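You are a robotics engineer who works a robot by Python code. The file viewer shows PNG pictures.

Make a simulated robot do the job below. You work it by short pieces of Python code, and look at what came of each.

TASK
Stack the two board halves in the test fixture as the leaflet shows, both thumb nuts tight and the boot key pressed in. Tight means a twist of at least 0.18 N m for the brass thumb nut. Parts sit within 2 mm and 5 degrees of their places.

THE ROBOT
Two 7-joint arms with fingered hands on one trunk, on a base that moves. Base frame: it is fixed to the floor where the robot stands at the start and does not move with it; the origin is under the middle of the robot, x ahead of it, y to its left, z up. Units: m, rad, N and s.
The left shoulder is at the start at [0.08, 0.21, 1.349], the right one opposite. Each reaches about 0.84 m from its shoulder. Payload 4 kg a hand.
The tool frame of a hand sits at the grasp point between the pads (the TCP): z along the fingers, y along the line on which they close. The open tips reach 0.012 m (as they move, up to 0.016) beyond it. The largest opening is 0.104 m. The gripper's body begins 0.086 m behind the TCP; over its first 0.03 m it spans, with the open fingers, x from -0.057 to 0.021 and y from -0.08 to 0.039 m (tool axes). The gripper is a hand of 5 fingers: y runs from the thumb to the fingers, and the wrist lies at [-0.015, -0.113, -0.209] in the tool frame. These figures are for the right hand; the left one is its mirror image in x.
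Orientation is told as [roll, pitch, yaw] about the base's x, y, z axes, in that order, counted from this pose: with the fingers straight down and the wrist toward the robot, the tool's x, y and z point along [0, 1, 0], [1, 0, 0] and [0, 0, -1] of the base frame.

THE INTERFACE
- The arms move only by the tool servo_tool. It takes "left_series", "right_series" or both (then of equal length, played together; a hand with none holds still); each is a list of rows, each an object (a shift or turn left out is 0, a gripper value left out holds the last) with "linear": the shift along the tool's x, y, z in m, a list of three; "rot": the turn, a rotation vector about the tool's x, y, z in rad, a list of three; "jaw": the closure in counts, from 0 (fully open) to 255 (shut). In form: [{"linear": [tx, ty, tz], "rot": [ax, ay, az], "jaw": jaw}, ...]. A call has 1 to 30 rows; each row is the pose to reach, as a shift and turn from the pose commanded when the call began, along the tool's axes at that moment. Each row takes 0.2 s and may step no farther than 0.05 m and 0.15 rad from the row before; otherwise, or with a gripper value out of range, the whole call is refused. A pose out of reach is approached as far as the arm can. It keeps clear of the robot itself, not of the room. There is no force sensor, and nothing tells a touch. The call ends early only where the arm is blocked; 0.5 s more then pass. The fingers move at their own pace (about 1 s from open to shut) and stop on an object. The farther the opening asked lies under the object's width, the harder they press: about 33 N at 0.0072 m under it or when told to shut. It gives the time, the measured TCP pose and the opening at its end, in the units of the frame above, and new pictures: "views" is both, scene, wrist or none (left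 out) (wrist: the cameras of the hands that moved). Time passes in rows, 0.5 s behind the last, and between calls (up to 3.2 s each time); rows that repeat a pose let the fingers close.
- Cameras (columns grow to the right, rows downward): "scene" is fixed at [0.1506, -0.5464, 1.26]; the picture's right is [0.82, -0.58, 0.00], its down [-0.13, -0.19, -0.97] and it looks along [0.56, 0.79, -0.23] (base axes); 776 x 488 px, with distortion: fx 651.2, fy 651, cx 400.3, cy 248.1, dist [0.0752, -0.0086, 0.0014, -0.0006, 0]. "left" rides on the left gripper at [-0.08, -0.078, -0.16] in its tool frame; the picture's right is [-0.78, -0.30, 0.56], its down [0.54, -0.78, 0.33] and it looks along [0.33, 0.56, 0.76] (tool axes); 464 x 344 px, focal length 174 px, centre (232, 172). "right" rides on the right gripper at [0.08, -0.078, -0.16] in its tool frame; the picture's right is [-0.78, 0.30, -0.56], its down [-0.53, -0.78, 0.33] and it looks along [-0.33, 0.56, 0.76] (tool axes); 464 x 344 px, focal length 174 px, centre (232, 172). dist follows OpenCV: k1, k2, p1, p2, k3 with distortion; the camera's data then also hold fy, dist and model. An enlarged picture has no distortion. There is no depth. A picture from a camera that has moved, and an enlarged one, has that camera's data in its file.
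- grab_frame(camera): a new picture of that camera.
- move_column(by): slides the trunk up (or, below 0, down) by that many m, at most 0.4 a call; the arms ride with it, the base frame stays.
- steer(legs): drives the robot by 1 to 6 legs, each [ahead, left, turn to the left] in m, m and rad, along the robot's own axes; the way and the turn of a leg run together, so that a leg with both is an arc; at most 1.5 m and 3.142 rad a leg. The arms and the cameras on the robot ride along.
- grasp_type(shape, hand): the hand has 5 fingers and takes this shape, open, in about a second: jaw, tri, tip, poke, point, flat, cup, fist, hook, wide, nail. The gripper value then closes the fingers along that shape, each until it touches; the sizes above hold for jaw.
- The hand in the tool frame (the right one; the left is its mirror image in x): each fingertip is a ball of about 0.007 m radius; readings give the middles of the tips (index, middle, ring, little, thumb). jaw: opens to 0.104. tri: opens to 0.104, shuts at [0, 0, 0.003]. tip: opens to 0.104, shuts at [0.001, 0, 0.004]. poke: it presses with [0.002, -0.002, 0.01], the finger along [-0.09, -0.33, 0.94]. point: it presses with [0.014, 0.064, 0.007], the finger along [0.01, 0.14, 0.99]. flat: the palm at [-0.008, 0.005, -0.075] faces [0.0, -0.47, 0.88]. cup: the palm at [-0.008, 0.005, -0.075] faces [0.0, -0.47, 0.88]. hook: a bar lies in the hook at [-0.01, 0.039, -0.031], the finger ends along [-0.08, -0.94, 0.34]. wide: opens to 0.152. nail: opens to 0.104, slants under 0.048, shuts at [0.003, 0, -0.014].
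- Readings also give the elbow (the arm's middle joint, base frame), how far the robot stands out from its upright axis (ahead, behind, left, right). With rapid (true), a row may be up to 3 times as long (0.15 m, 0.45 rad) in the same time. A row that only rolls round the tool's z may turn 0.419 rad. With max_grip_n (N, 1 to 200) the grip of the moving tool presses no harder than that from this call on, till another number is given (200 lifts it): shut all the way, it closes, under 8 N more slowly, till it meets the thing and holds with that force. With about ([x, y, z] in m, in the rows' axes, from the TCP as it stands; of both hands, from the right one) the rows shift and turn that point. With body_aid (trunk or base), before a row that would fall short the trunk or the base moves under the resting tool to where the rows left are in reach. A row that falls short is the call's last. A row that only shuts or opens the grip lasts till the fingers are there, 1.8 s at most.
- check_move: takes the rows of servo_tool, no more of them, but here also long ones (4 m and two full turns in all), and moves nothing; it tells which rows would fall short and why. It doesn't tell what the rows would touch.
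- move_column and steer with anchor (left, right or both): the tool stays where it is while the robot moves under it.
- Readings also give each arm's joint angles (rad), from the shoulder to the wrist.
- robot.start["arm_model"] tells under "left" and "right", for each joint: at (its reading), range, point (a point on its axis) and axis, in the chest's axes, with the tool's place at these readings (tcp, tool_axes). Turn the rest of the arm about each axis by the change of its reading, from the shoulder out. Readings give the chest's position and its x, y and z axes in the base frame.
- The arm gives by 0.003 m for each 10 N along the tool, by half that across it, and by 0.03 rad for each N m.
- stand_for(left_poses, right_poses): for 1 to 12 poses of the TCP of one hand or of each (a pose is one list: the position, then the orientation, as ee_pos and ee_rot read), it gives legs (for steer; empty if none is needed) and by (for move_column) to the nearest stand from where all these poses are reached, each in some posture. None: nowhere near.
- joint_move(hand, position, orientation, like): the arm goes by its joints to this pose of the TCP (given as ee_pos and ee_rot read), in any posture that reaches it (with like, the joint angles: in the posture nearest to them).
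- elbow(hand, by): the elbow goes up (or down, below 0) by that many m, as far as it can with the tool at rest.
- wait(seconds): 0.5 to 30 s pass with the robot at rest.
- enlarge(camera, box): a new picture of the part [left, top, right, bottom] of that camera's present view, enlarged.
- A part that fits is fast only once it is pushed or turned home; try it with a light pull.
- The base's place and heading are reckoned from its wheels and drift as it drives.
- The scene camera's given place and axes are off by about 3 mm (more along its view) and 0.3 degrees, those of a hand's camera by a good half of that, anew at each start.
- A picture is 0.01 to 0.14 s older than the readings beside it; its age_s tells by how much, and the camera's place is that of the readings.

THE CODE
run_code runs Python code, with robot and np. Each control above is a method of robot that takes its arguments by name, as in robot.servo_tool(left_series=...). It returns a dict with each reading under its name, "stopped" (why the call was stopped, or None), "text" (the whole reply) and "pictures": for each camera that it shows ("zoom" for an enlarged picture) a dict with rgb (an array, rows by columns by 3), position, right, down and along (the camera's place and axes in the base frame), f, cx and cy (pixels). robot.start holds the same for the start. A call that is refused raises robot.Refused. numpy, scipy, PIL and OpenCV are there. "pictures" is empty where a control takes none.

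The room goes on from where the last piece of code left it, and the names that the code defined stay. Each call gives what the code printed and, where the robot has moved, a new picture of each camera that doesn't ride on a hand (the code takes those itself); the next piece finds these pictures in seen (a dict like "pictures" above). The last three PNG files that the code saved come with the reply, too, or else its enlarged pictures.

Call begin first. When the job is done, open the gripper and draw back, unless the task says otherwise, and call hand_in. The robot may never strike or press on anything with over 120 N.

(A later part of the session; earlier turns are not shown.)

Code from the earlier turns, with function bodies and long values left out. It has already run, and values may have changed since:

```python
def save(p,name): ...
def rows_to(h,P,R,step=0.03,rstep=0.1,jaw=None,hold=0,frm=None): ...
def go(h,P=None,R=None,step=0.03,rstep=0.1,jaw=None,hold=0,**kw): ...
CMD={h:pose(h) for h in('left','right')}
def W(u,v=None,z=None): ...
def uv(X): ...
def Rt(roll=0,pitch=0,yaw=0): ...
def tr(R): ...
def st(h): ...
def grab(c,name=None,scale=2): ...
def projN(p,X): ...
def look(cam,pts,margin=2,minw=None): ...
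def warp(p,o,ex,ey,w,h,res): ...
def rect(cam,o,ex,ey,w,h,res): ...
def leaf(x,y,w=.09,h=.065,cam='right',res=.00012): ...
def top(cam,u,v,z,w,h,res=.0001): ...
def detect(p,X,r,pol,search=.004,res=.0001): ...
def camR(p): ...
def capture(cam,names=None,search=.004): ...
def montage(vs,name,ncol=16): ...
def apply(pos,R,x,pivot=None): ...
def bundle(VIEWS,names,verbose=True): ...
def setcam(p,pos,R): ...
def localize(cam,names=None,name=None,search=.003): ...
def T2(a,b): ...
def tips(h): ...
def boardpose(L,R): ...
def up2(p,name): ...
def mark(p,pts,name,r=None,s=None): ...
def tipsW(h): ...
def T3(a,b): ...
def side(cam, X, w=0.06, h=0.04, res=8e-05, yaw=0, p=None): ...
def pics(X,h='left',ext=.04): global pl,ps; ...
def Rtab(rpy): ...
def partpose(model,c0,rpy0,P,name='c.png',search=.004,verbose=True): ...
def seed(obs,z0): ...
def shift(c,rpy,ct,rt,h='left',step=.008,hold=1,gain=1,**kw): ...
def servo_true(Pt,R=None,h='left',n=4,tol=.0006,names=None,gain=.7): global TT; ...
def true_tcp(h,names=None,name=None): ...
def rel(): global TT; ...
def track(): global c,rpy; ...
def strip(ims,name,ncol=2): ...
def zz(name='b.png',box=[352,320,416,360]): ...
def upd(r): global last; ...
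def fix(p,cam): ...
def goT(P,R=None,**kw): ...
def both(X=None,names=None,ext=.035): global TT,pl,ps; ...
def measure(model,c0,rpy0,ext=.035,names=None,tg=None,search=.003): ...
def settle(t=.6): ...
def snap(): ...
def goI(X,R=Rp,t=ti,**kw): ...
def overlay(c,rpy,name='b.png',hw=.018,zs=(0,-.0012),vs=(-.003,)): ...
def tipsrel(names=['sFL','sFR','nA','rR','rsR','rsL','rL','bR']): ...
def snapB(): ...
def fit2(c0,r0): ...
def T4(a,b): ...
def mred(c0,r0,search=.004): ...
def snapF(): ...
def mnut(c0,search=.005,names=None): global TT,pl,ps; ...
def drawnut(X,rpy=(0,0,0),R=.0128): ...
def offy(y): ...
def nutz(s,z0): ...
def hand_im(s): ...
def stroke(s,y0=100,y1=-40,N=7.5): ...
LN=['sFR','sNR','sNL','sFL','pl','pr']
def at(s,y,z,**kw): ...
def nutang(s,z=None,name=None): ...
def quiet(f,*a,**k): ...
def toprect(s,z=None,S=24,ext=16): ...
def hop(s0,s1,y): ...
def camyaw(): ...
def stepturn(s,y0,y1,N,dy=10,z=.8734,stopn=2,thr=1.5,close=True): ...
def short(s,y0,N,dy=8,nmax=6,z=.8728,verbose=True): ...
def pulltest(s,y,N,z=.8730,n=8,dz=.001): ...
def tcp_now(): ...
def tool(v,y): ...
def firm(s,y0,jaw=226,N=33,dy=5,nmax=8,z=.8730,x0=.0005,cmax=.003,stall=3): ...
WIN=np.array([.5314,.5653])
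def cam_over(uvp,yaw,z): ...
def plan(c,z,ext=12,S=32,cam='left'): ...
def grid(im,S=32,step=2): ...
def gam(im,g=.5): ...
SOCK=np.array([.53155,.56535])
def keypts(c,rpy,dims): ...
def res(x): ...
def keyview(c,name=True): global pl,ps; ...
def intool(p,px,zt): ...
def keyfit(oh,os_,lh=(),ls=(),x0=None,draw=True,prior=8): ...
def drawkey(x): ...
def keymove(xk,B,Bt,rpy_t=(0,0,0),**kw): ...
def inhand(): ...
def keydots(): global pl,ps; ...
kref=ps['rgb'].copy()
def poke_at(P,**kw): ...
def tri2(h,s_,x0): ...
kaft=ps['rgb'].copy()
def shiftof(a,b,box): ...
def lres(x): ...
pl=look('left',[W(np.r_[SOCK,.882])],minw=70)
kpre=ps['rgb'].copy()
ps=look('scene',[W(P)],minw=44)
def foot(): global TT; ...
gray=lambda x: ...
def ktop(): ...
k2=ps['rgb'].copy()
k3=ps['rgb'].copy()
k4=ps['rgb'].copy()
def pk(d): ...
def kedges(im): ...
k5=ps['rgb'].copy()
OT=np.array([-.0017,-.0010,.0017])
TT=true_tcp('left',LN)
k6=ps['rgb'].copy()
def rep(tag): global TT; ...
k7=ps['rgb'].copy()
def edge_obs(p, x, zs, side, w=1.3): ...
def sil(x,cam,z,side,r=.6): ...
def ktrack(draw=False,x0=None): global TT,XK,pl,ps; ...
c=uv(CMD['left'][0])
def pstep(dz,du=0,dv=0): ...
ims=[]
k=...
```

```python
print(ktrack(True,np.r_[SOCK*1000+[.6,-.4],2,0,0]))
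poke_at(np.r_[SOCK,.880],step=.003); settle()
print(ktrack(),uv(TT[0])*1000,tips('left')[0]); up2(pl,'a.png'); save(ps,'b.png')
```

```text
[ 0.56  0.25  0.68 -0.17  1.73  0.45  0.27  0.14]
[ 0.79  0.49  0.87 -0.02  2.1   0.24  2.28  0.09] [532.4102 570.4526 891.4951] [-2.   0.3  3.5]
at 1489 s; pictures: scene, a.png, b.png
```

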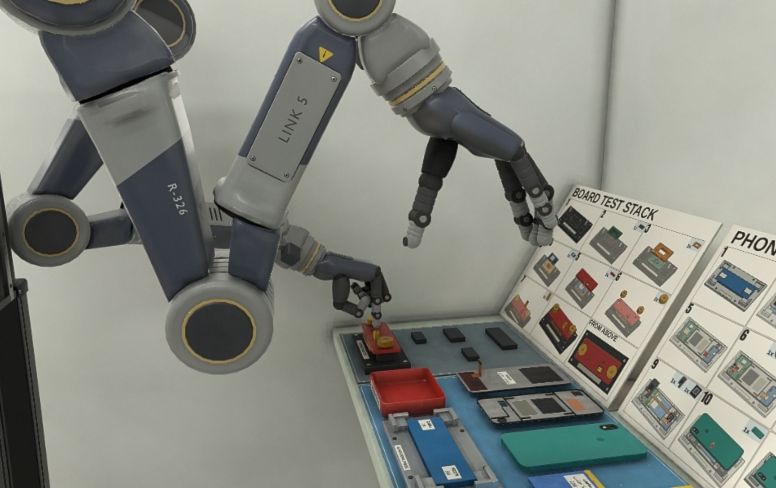

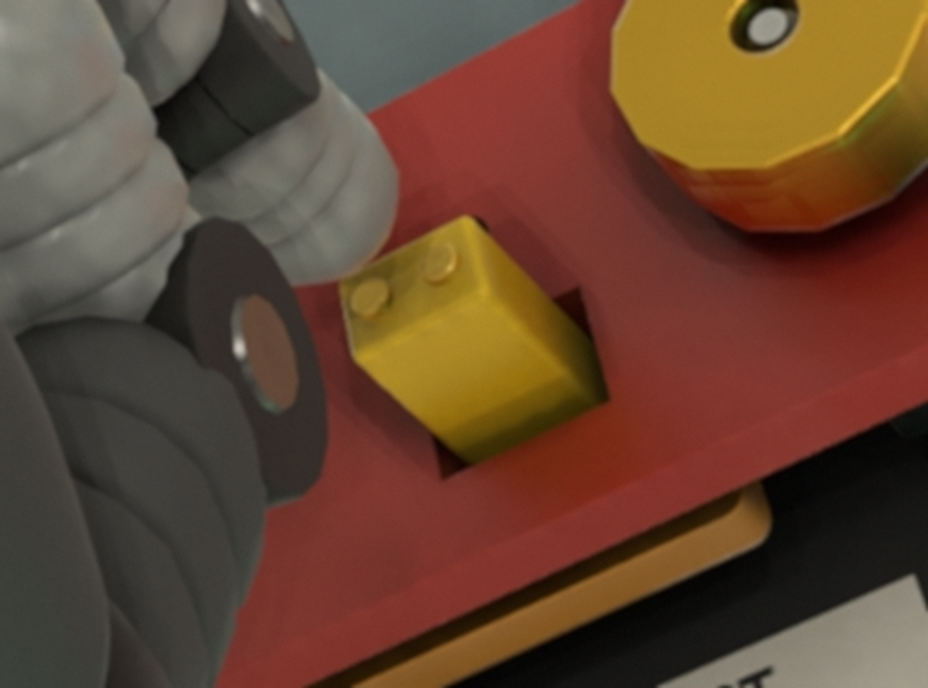

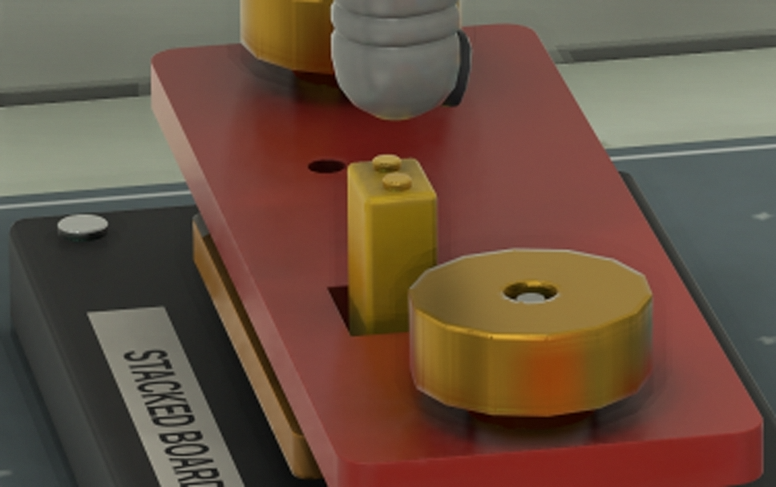

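```python
def spacer_edge(im):
    g=im[...,0].astype(float); return [round(x0+pk(np.gradient(g[y0:y0+12,x0:x0+26].mean(0))),1) for y0,x0 in((232,183),)]
for n,im in(('ref',kref),('aft',kaft),('kpre',kpre),('k2',k2),('k3',k3),('k4',k4),('k5',k5),('k6',k6),('k7',k7),('now',ps['rgb'])): print(n,spacer_edge(im),kedges(im))
strip([im[190:480,170:470] for im in(kref,kaft,k2,k6,k7,ps['rgb'])],'c.png',6)
go('left',W(uv(CMD['left'][0])+[0,0,.02]),step=.004)
go('left',W([.55,.59,.93]),Rt(0,0,5),step=.01,rstep=.06)
r=upd(robot.grasp_type(shape='tip',hand='left')); go('left',jaw=212,hold=3,max_grip_n=5)
def topview(du,dv,z=.90):
    P=cam_over(WIN+[du,dv],10,z); go('left',W(P),Rt(0,0,10),step=.015,rstep=.1); settle(); quiet(localize,'left',LN)
    A=np.mean([plan(SOCK,.851,ext=10,S=36)[0].astype(np.float32) for i in range(4)],0).astype(np.uint8)
    return grid(gam(A,.45),36)
V1=topview(-.004,-.02); V2=topview(.012,-.004)
strip([V1,V2],'a.png',2)
```

```text
ref [np.float64(198.1)] [342.87 430.98 343.19 199.84]
aft [np.float64(197.7)] [336.02 423.54 336.71 199.89]
kpre [np.float64(184.9)] [335.98 423.56 336.73 199.94]
k2 [np.float64(203.8)] [343.95 430.2  344.92 201.92]
k3 [np.float64(202.0)] [341.14 430.28 341.96 204.04]
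k4 [np.float64(194.5)] [341.13 430.25 341.39 203.9 ]
k5 [np.float64(192.2)] [348.17 420.03 353.4  216.  ]
k6 [np.float64(191.9)] [339.3  429.07 340.07 200.13]
k7 [np.float64(195.1)] [343.32 430.15 344.07 200.04]
now [np.float64(192.9)] [347.32 437.58 347.83 202.25]
at 1499 s; pictures: scene, c.png, a.png
```

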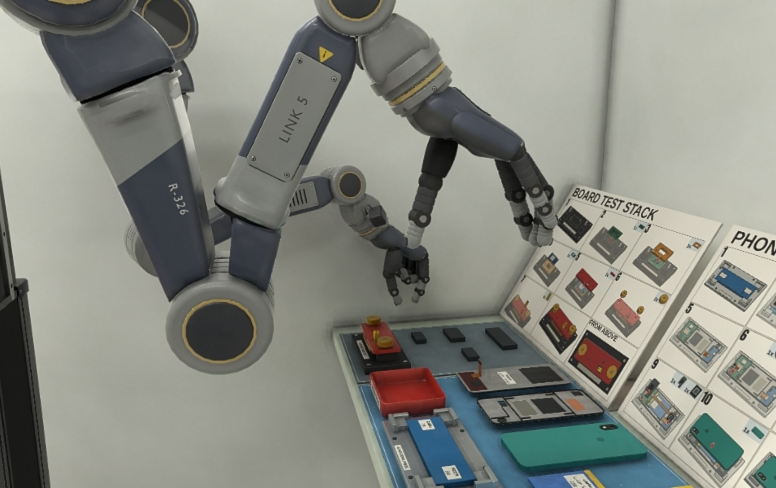

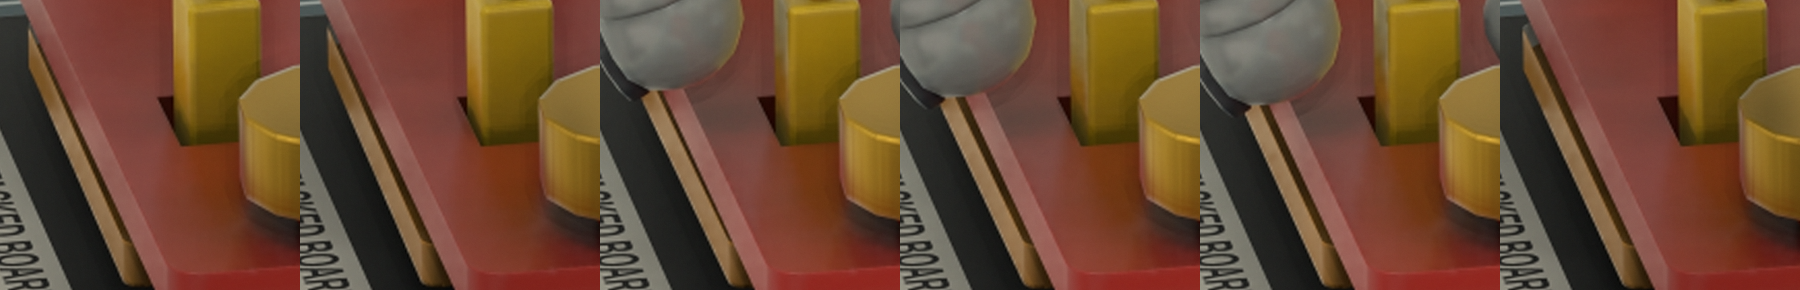

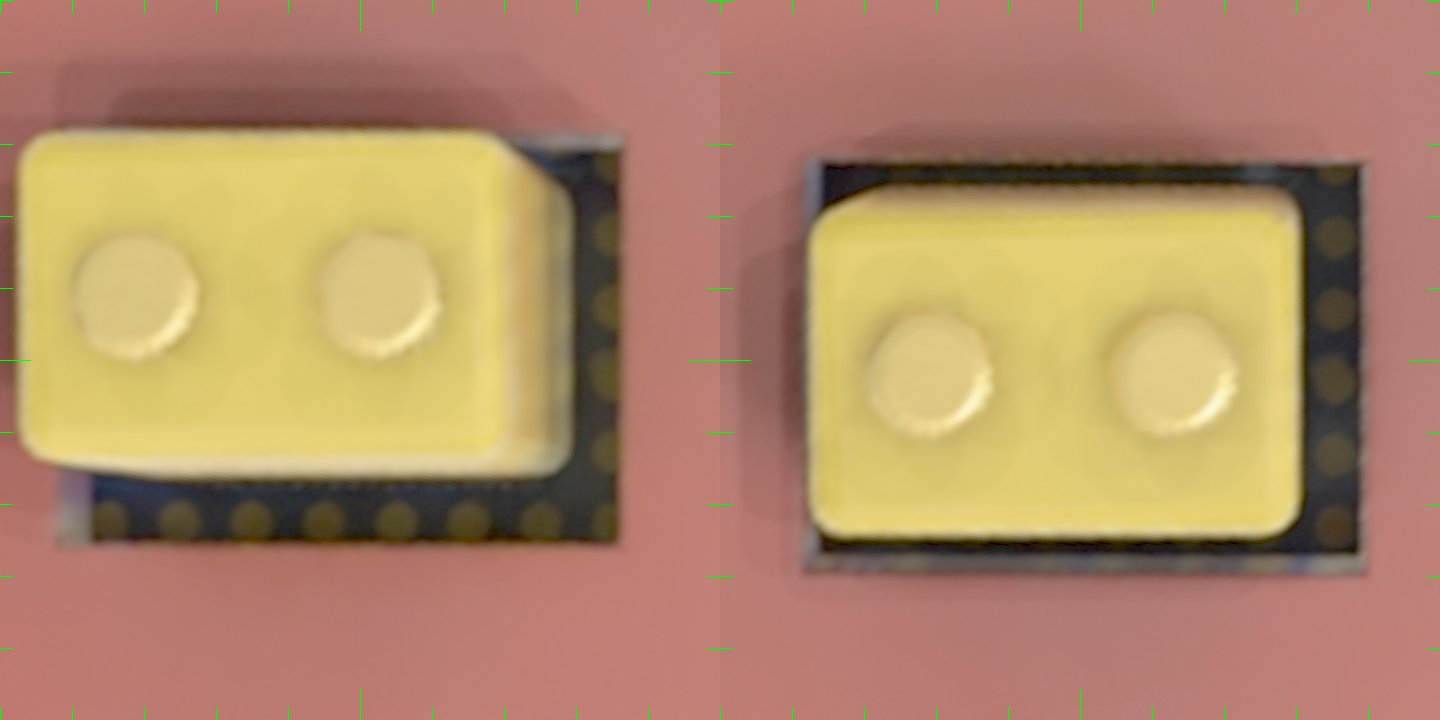

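```python
go('left',W(np.array([.56,.60,.91])),Rt(0,0,0),step=.012,rstep=.08)
go('left',W(np.array([.5332,.5674,.895])-OT),step=.01); settle()
TT=true_tcp('left',LN); c=uv(CMD['left'][0])+np.array([.5332,.5674,.8763])-uv(TT[0])
go('left',W(c),step=.003); settle()
TT=true_tcp('left',LN); print(uv(TT[0])*1000,tips('left')[[0,4]].ravel())
keyview(np.r_[SOCK,.873])
```

```text
left loc n 4 shift uvz mm [0.49 0.01 0.73] rot mrad [-0.1  0.5  1.6] med err 0.07 {}
left loc n 4 shift uvz mm [ 0.54  0.27 -0.71] rot mrad [-0.4  0.6 -0.5] med err 0.05 {}
[534.3986 567.3476 876.2476] [  0.1  15.9   3.7   0.4 -17.6   2.9]
at 1505 s; pictures: scene, a.png, b.png
```

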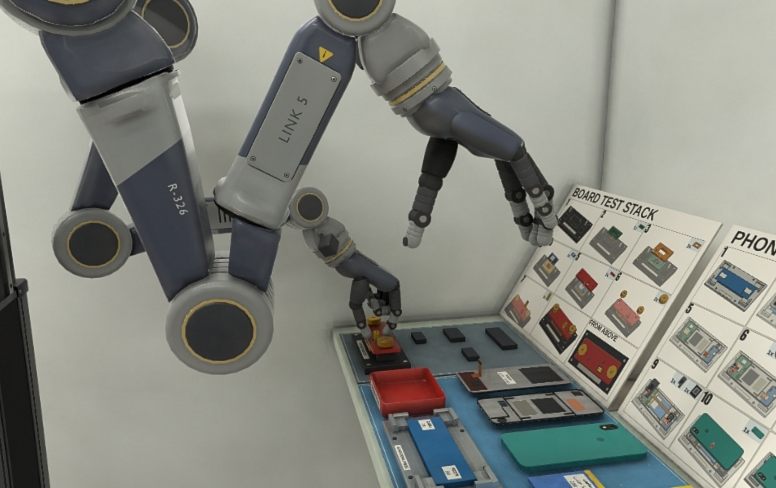

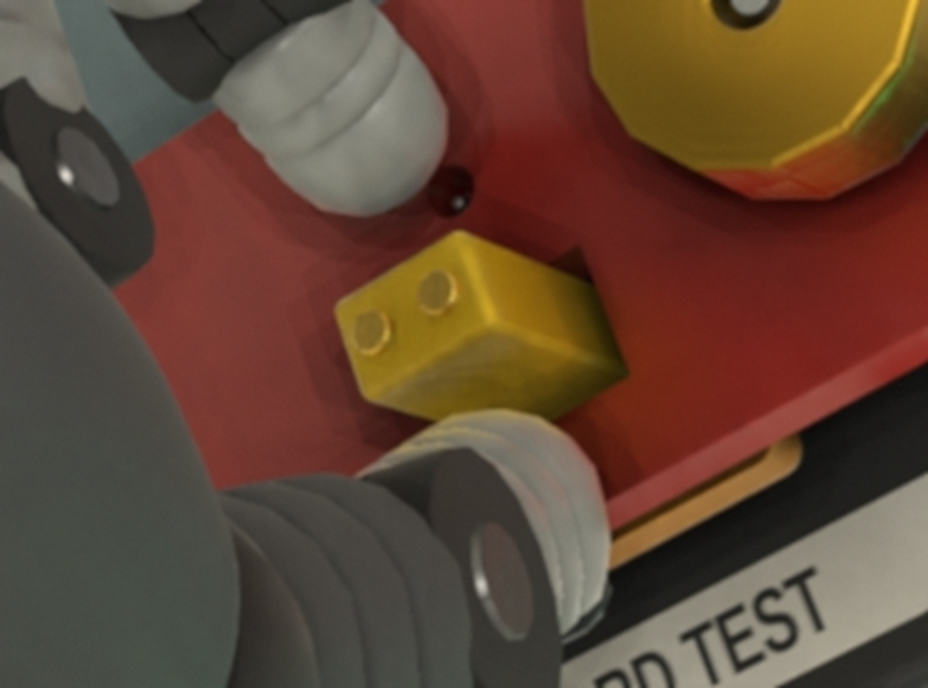

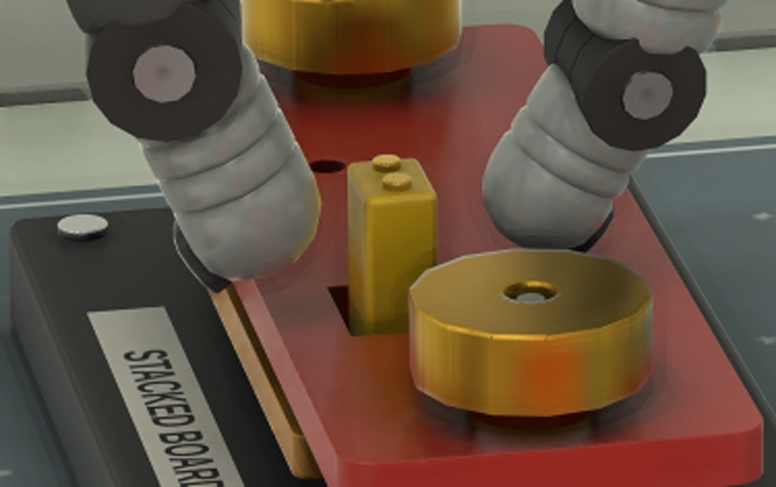

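```python
c[0]-=.0009
go('left',W(c),step=.001); settle()
ims=[];ims2=[]; rep('open')
go('left',jaw=255,max_grip_n=5); settle(); P,k=rep('closed')
c[2]+=max(0,(1.2-k[1])/1000); c[0]+=(-.5-k[0])/1000
go('left',W(c),step=.0007); settle(); P,k=rep('over')
strip(ims,'c.png',3)
keyview(np.r_[SOCK,.873]); KD=(.0079,.0119,.0216); SK=np.array([.5311,.5653]); drawkey(np.r_[SK*1000,874.9+k[1],0,0,0])
```

```text
open tcp [532.92 566.97 876.09] lag [-1.45 -1.21  2.13] top [ 0.55 -0.22] 0.95 [  0.1  15.9   3.7   0.4 -17.6   2.9]
closed tcp [532.99 567.02 875.99] lag [-1.39 -1.15  2.03] top [0.88 0.07] 0.83 [-0.5  8.8  3.8  0.1 -9.9  2.6]
over tcp [531.83 567.46 877.58] lag [-1.16 -0.71  2.5 ] top [-0.17  1.54] 0.82 [-0.5  8.8  3.8  0.1 -9.9  2.6]
at 1510 s; pictures: scene, c.png, a.png, b.png
```

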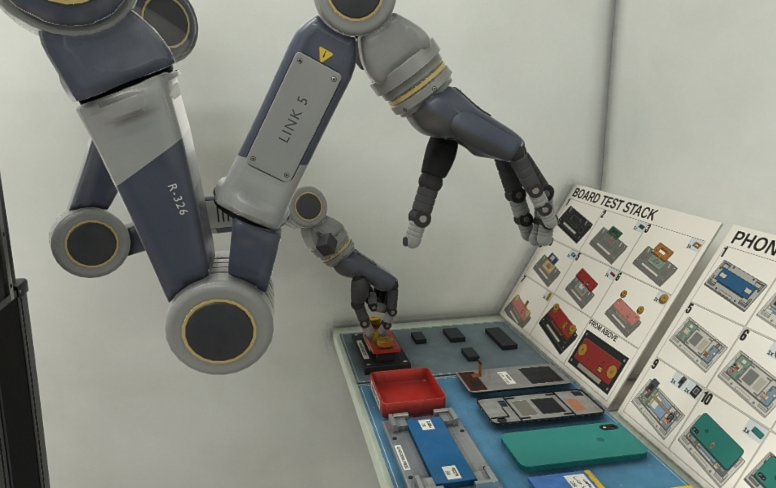

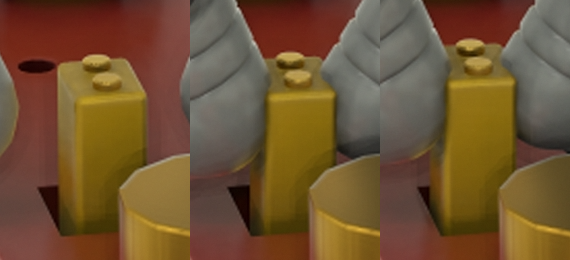

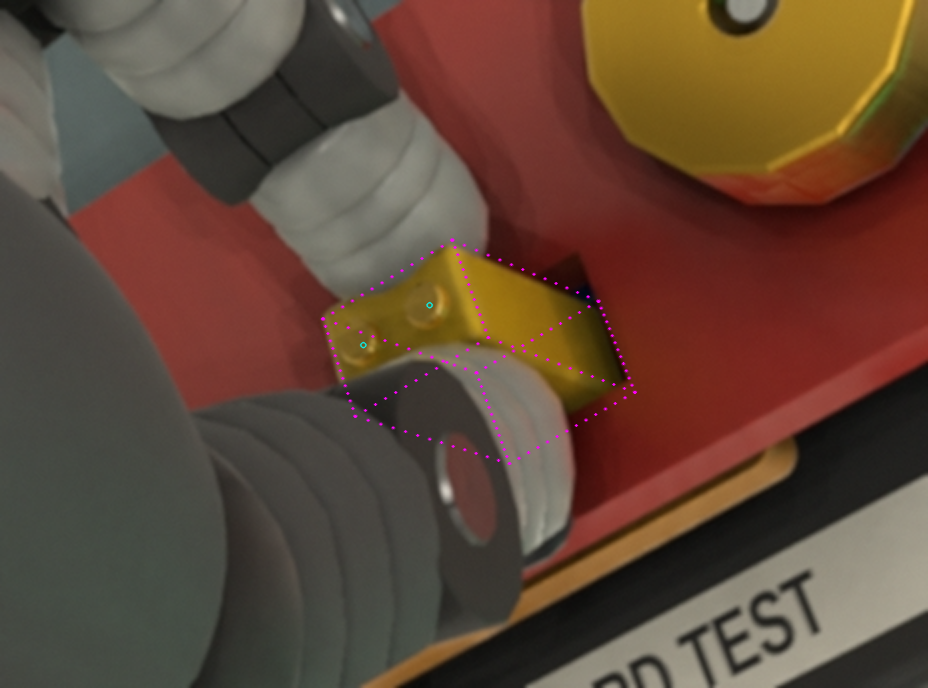

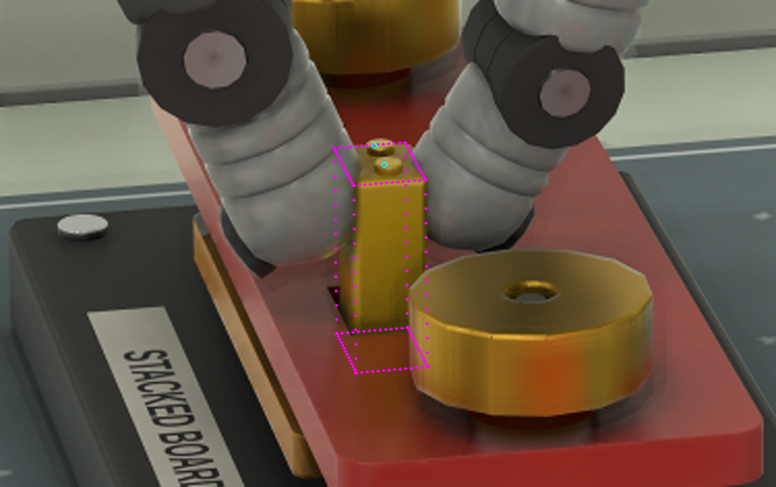

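```python
ims=[];ims2=[]
c[0]-=.0002; c[1]-=.0002
for dz in(1.2,2.2,3.2,4.2,5.2,6.2):
    go('left',W(c-[0,0,.001*dz]),step=.0006); settle(); P,k=rep(dz)
    if P[2]<.8730 or P[2]-uv(CMD['left'][0])[2]>.0052: break
strip(ims,'c.png',6)
keyview(np.r_[SOCK,.873]); drawkey(np.r_[SK*1000,874.9,0,0,0])
```

```text
1.2 tcp [531.83 567.84 876.44] lag [-0.97 -0.13  2.55] top [-0.37  0.68] 0.85 [-0.5  8.8  3.8  0.1 -9.9  2.6]
2.2 tcp [531.7  568.17 875.62] lag [-1.1   0.2   2.73] top [-0.55  0.18] 0.83 [-0.5  8.8  3.8  0.1 -9.9  2.6]
3.2 tcp [531.61 567.11 875.04] lag [-1.19 -0.87  3.16] top [-0.49 -0.29] 0.83 [-0.5  8.8  3.8  0.1 -9.9  2.6]
4.2 tcp [531.6  567.06 874.92] lag [-1.19 -0.91  4.03] top [-0.49 -0.35] 0.84 [-0.5  8.8  3.8  0.1 -9.9  2.6]
5.2 tcp [531.71 567.02 874.51] lag [-1.09 -0.95  4.63] top [-0.38 -0.43] 0.87 [-2.6  9.3  3.5  0.  -8.2  3.8]
6.2 tcp [531.63 567.05 873.35] lag [-1.17 -0.93  4.46] top [-0.07 -0.42] 0.85 [-2.6  9.3  3.5  0.  -8.2  3.8]
at 1517 s; pictures: scene, c.png, a.png, b.png
```

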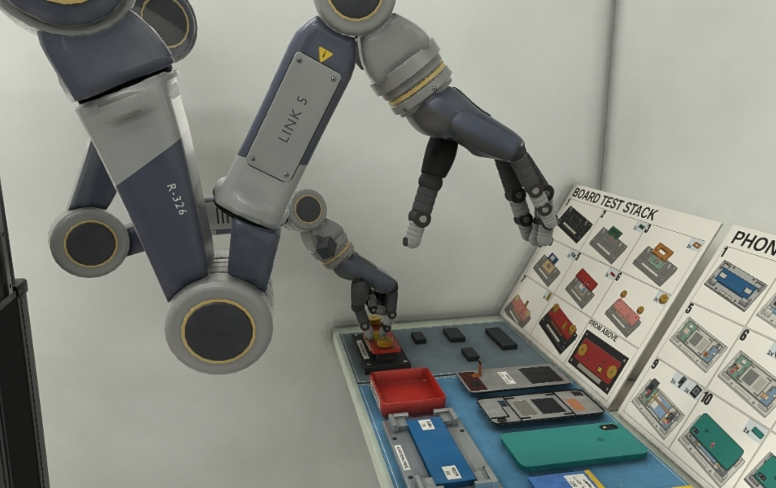

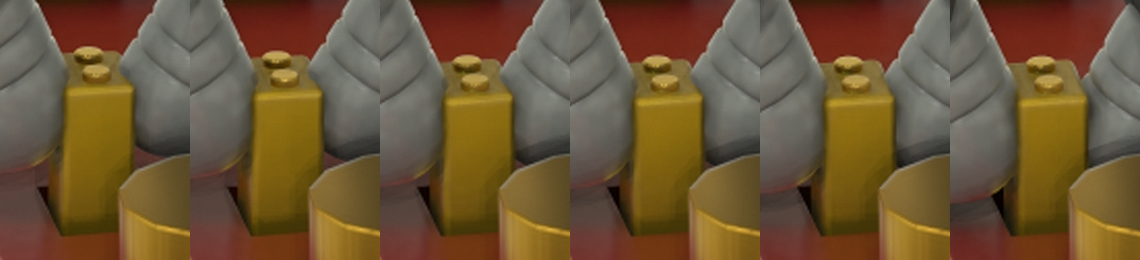

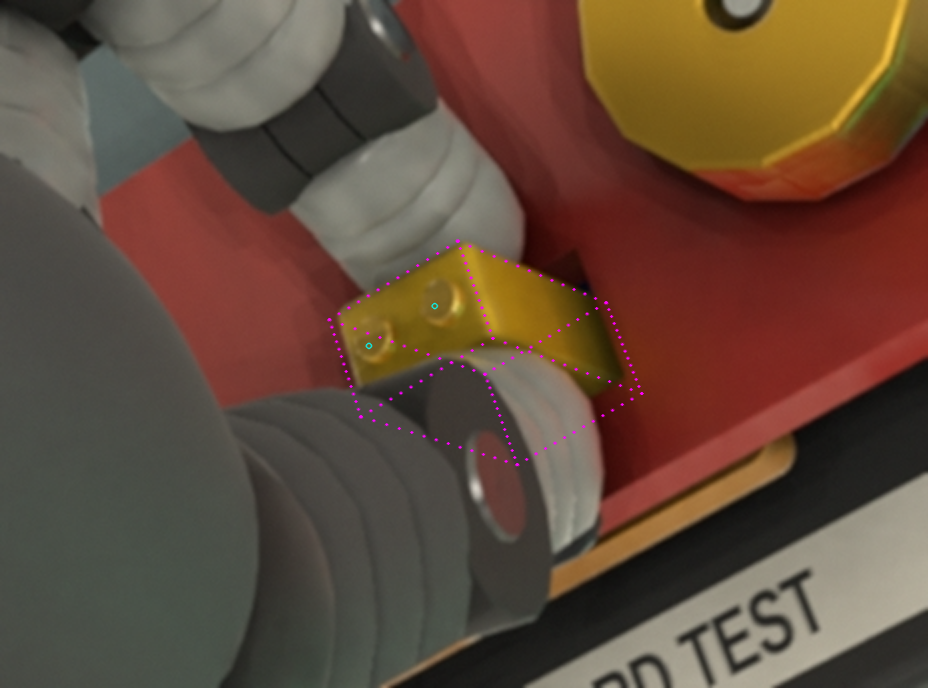

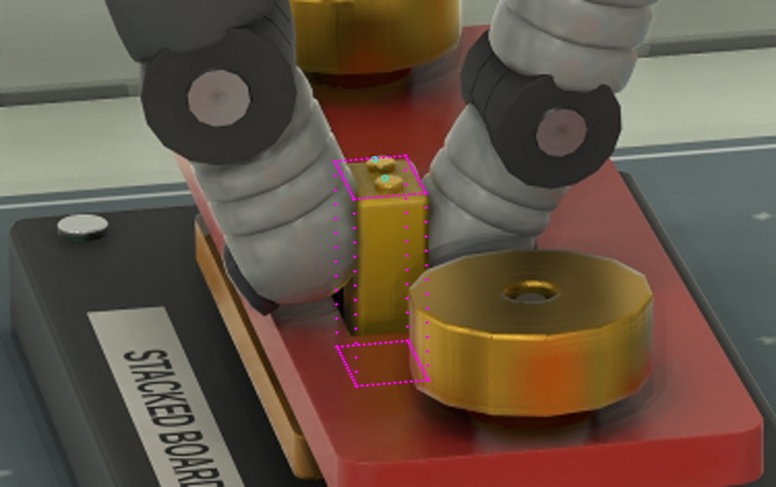

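```python
ims=[];ims2=[]
for dz in(5.2,4.2,3.6,3.0,2.5,2.0,1.5):
    go('left',W(c-[0,0,.001*dz]),step=.0006); settle(); P,k=rep(dz)
    if k[1]>1.0: break
strip(ims,'c.png',7)
```

```text
5.2 tcp [531.65 567.09 873.61] lag [-1.14 -0.88  3.73] top [ 0.11 -0.33] 0.87 [-1.9  9.6  4.4  0.  -8.2  3.8]
4.2 tcp [531.11 567.3  874.22] lag [-1.69 -0.67  3.33] top [-0.13 -0.24] 0.88 [-1.9  9.6  4.4  0.  -8.2  3.8]
3.6 tcp [531.11 567.3  874.24] lag [-1.69 -0.67  2.76] top [-0.14 -0.24] 0.88 [-1.9  9.6  4.4  0.  -8.2  3.8]
3.0 tcp [531.97 567.27 874.7 ] lag [-0.82 -0.7   2.62] top [0.22 0.17] 0.77 [-1.2  8.   3.8 -1.3 -8.1  3.4]
2.5 tcp [531.94 567.27 874.74] lag [-0.86 -0.7   2.15] top [0.22 0.17] 0.78 [-1.2  8.   3.8 -1.3 -8.1  3.4]
2.0 tcp [531.67 566.66 875.07] lag [-1.12 -1.31  1.98] top [0.17 0.1 ] 0.78 [-1.2  8.   3.8  0.5 -8.   3. ]
1.5 tcp [531.68 566.66 875.07] lag [-1.12 -1.31  1.48] top [0.16 0.1 ] 0.78 [-1.2  8.   3.8  0.5 -8.   3. ]
at 1524 s; pictures: scene, c.png
```

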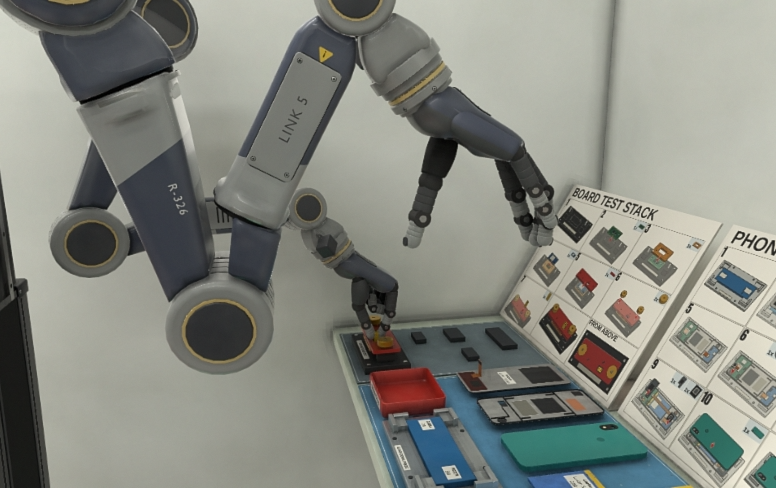

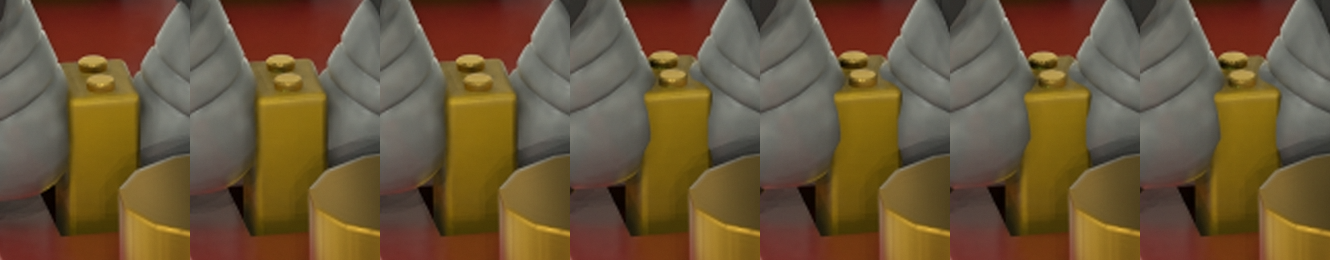

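```python
ims=[];ims2=[]
for dz in(1.0,.5):
    go('left',W(c-[0,0,.001*dz]),step=.0006); settle(); P,k=rep(dz)
    if k[1]>1.0: break
strip(ims,'c.png',2)
```

```text
1.0 tcp [531.65 566.75 877.69] lag [-1.15 -1.23  3.61] top [-0.54  3.01] 0.8 [-1.2  8.   3.8  0.5 -8.   3. ]
at 1526 s; pictures: scene, c.png
```

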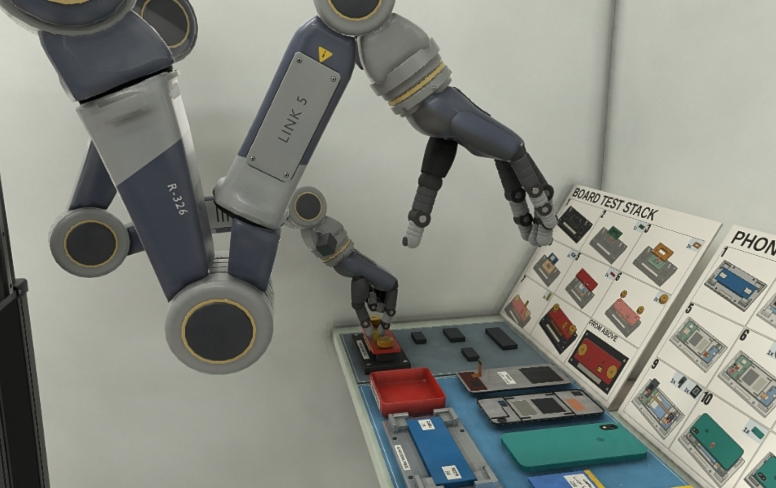

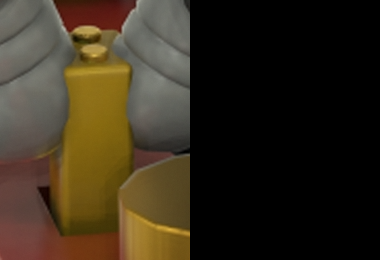

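```python
ims=[];ims2=[]
c[0]+=.0002
for dz in(2.6,3.6,4.6,5.6,6.4,7.2,8):
    go('left',W(c-[0,0,.001*dz]),step=.0006); settle(); P,k=rep(dz)
    if P[2]<.8728 or P[2]-uv(CMD['left'][0])[2]>.0055: break
strip(ims,'c.png',7); dzp=dz
keyview(np.r_[SOCK,.873]); drawkey(np.r_[SK*1000,874.9,0,0,0])
```

```text
2.6 tcp [531.8  567.45 874.39] lag [-1.19 -0.52  1.9 ] top [-0.44 -0.  ] 0.81 [-1.2  8.   3.8  0.5 -8.   3. ]
3.6 tcp [532.68 566.62 873.82] lag [-0.31 -1.36  2.33] top [ 0.51 -0.35] 0.81 [-1.2  8.   3.8  0.5 -8.   3. ]
4.6 tcp [531.85 566.9  873.71] lag [-1.15 -1.07  3.23] top [-0.08 -0.37] 0.79 [-1.2  8.   3.8  0.5 -8.   3. ]
5.6 tcp [532.18 567.08 873.15] lag [-0.81 -0.89  3.66] top [ 0.17 -0.3 ] 0.79 [-1.2  8.   3.8  0.5 -8.   3. ]
6.4 tcp [532.26 567.07 873.18] lag [-0.74 -0.9   4.49] top [ 0.18 -0.27] 0.8 [-1.2  8.   3.8  0.5 -8.   3. ]
7.2 tcp [532.6  567.06 872.03] lag [-0.4  -0.91  4.15] top [1.35 0.03] 0.68 [-0.6  5.7  4.8 -0.2 -6.   3.2]
at 1533 s; pictures: scene, c.png, a.png, b.png
```

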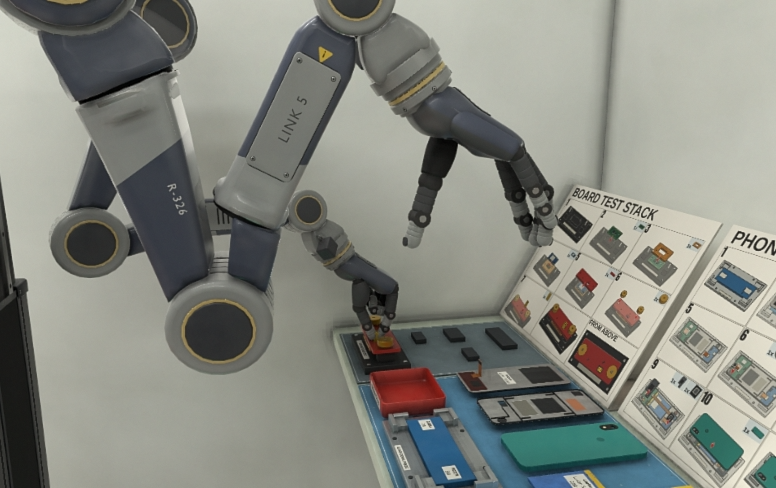

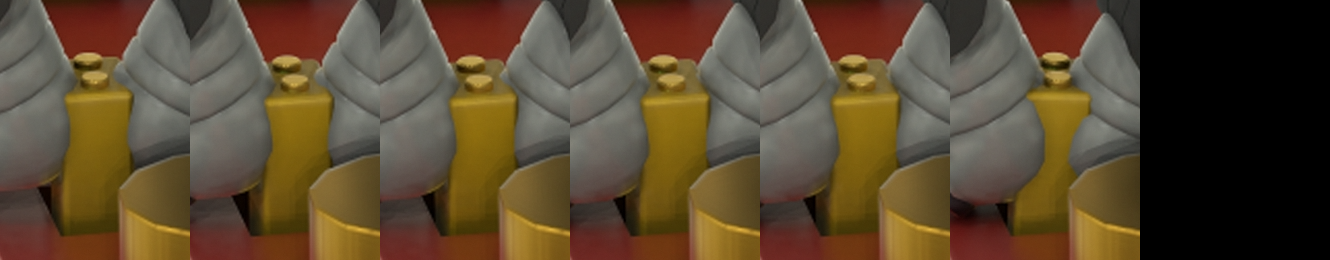

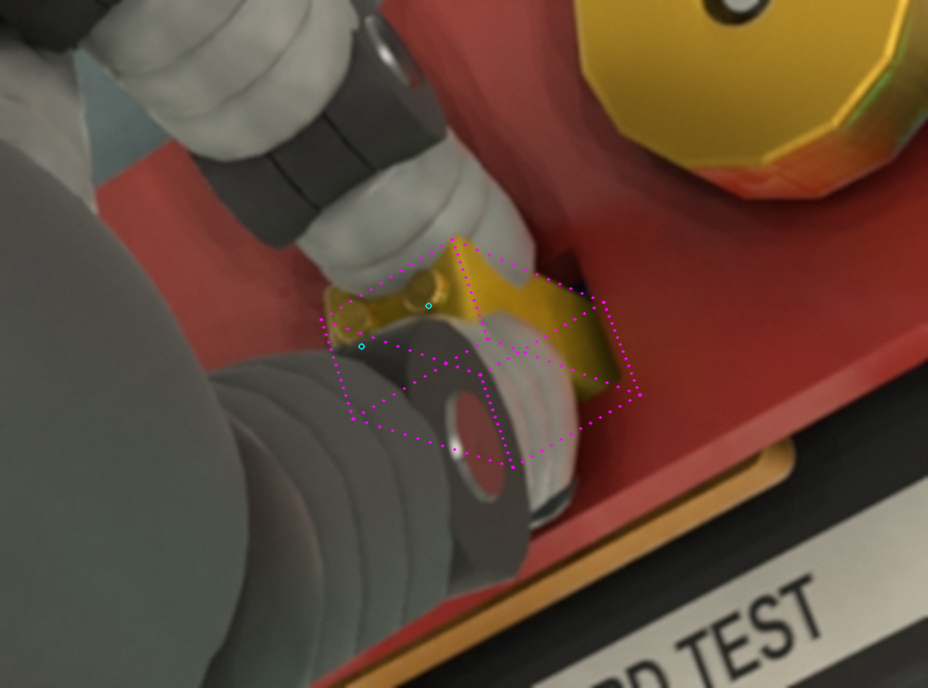

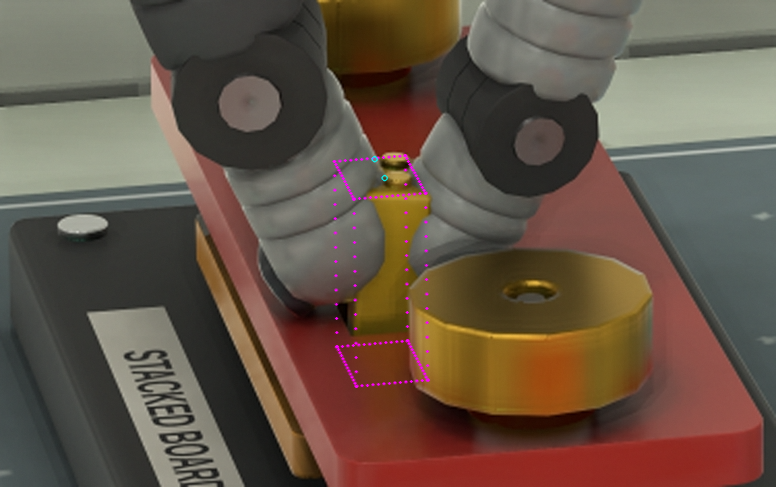

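```python
ims=[];ims2=[]
go('left',W(c-[0,0,.0055]),step=.0006); settle(); rep('ease')
go('left',jaw=212,hold=2); settle(); rep('open')
k8=look('scene',[W(np.r_[SOCK,.867])],minw=50)['rgb']; print(kedges(k8))
go('left',W(c+[0,0,.02]),step=.003); go('left',W([.55,.59,.915]),step=.01)
V1=topview(-.004,-.02); V2=topview(.012,-.004)
strip([V1,V2],'a.png',2); strip(ims,'c.png',2)
```

```text
ease tcp [532.3  567.11 872.22] lag [-0.69 -0.86  2.63] top [1.17 0.21] 0.67 [-0.6  5.7  4.8  0.3 -5.9  2.2]
open tcp [532.37 567.42 872.63] lag [-0.62 -0.55  3.04] top [-0.09 -0.32] 0.83 [  0.1  16.4   3.4  -0.1 -17.6   2.9]
[344.93 419.65 344.93 202.91]
at 1544 s; pictures: scene, a.png, c.png
```

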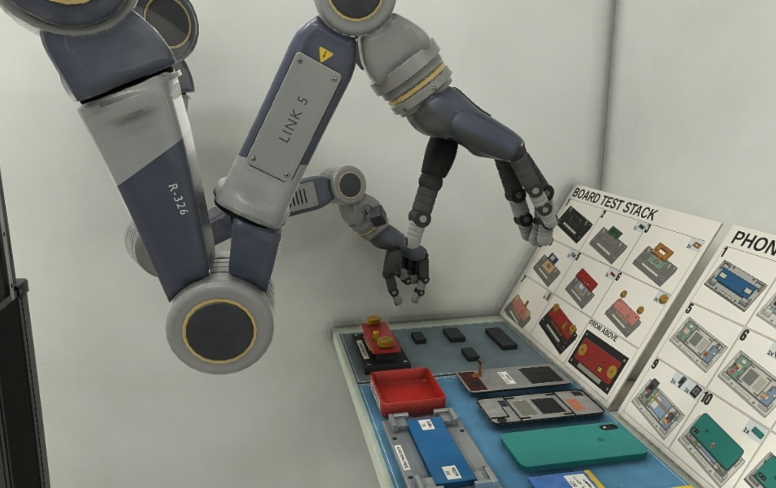

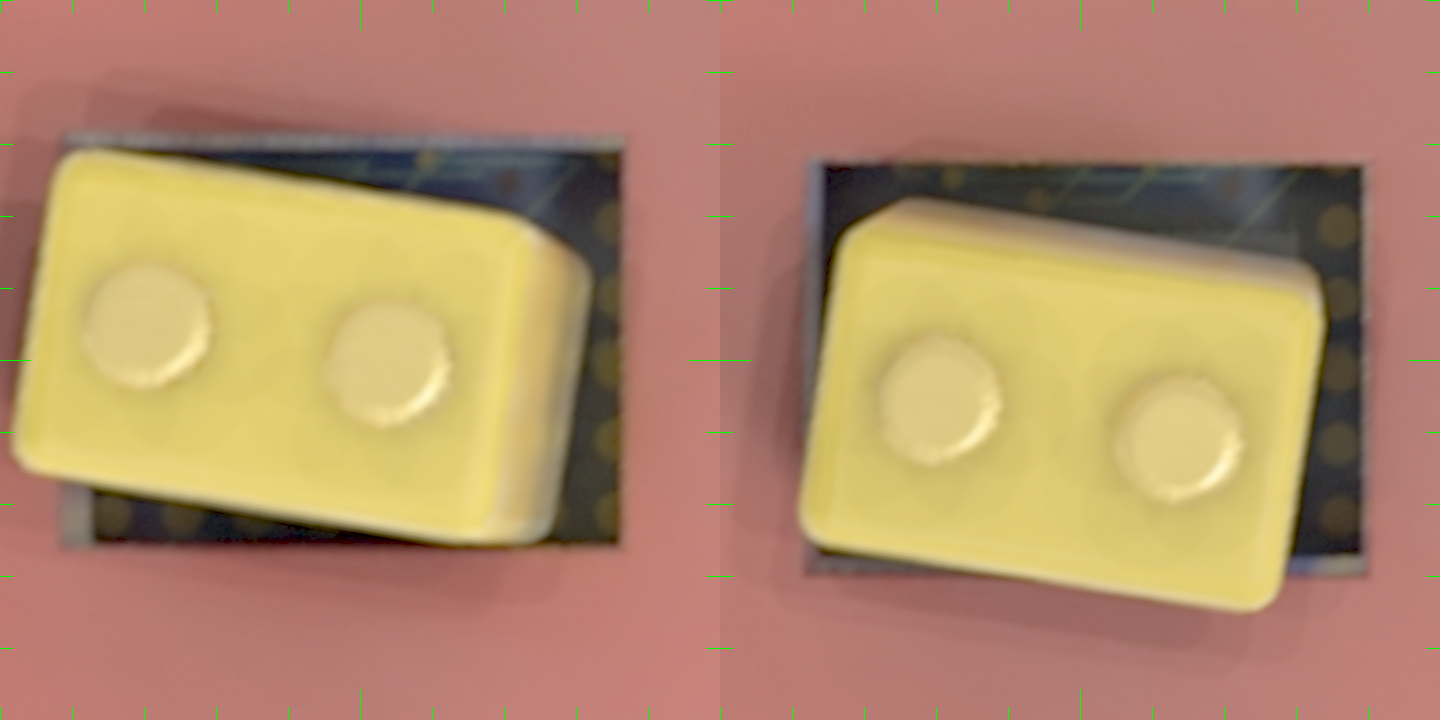

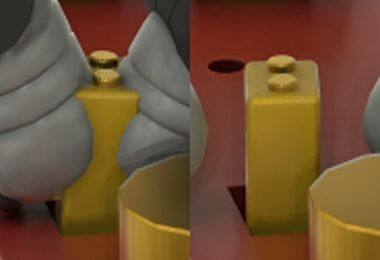

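```python
SK=np.array([.5313,.5652])
go('left',W(np.array([.56,.60,.91])),Rt(0,0,-9),step=.012,rstep=.08)
go('left',W(np.array([.5323,.5670,.895])-OT),step=.01); settle()
TT=quiet(true_tcp,'left',LN); c=uv(CMD['left'][0])+np.array([.5323,.5670,.8764])-uv(TT[0])
go('left',W(c),step=.003); settle()
TT=quiet(true_tcp,'left',LN); c+=.7*(np.array([.5323,.5670,.8764])-uv(TT[0])); go('left',W(c),step=.001); settle()
TT=true_tcp('left',LN); print(uv(TT[0])*1000,tips('left')[[0,4]].ravel())
keyview(np.r_[SOCK,.873])
```

```text
left loc n 4 shift uvz mm [1.19 0.61 0.85] rot mrad [1.2 0.1 0.7] med err 0.16 {'sNR': 0.23, 'pr': 1.15}
[532.9946 567.0064 876.414 ] [  0.1  16.4   3.4  -0.1 -17.6   2.9]
at 1551 s; pictures: scene, a.png, b.png
```

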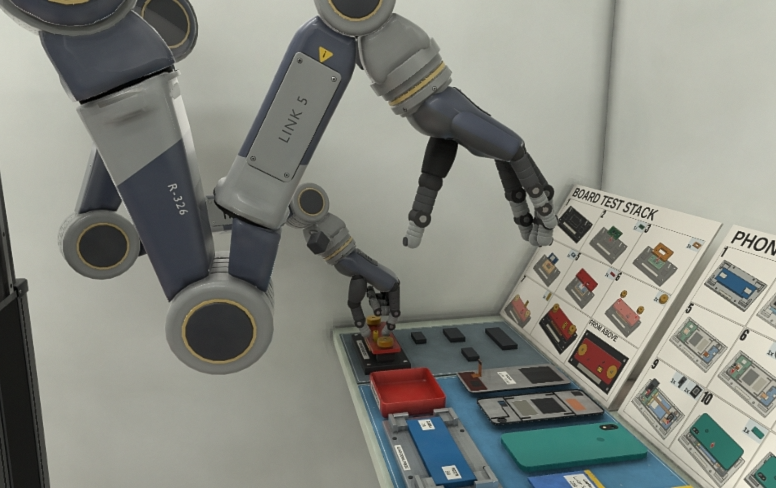

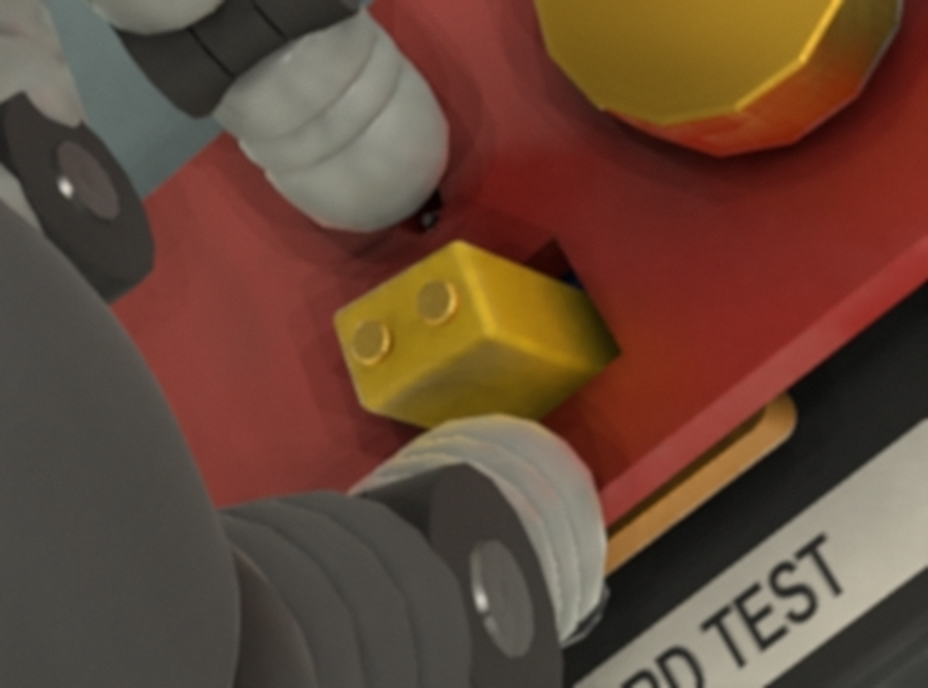

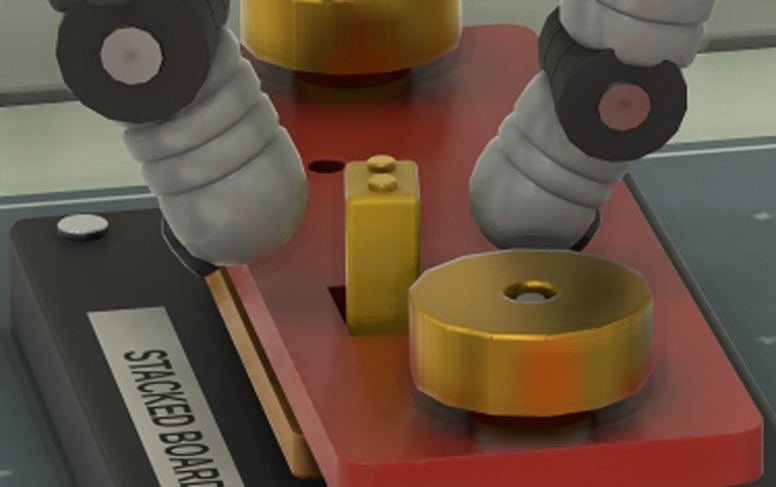

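```python
c[0]-=.0007
go('left',W(c),step=.001); settle()
ims=[];ims2=[]; rep('open')
go('left',jaw=255,max_grip_n=5); settle(); P,k=rep('closed')
c[2]+=max(0,(1.2-k[1])/1000); go('left',W(c),step=.0007)
c[:2]+=[-.0003,.0002]
go('left',W(c),Rt(0,0,0),step=.0007,rstep=.03); settle(); P,k=rep('over')
strip(ims,'c.png',3)
keyview(np.r_[SOCK,.873]); drawkey(np.r_[SK*1000,874.9+k[1]+.2,0,0,0])
```

```text
open tcp [531.71 566.37 875.87] lag [-1.51 -1.19  1.11] top [-0.09 -0.31] 0.83 [  0.1  16.4   3.4  -0.1 -17.6   2.9]
closed tcp [531.99 566.64 876.64] lag [-1.23 -0.92  1.88] top [-0.67  0.48] 0.74 [-0.4  8.9  3.5  0.3 -9.7  2.4]
over tcp [532.04 566.33 877.82] lag [-0.88 -1.43  2.34] top [-0.87  0.82] 0.79 [ -0.8   8.3   3.9  -0.4 -11.6   2.9]
at 1557 s; pictures: scene, c.png, a.png, b.png
```

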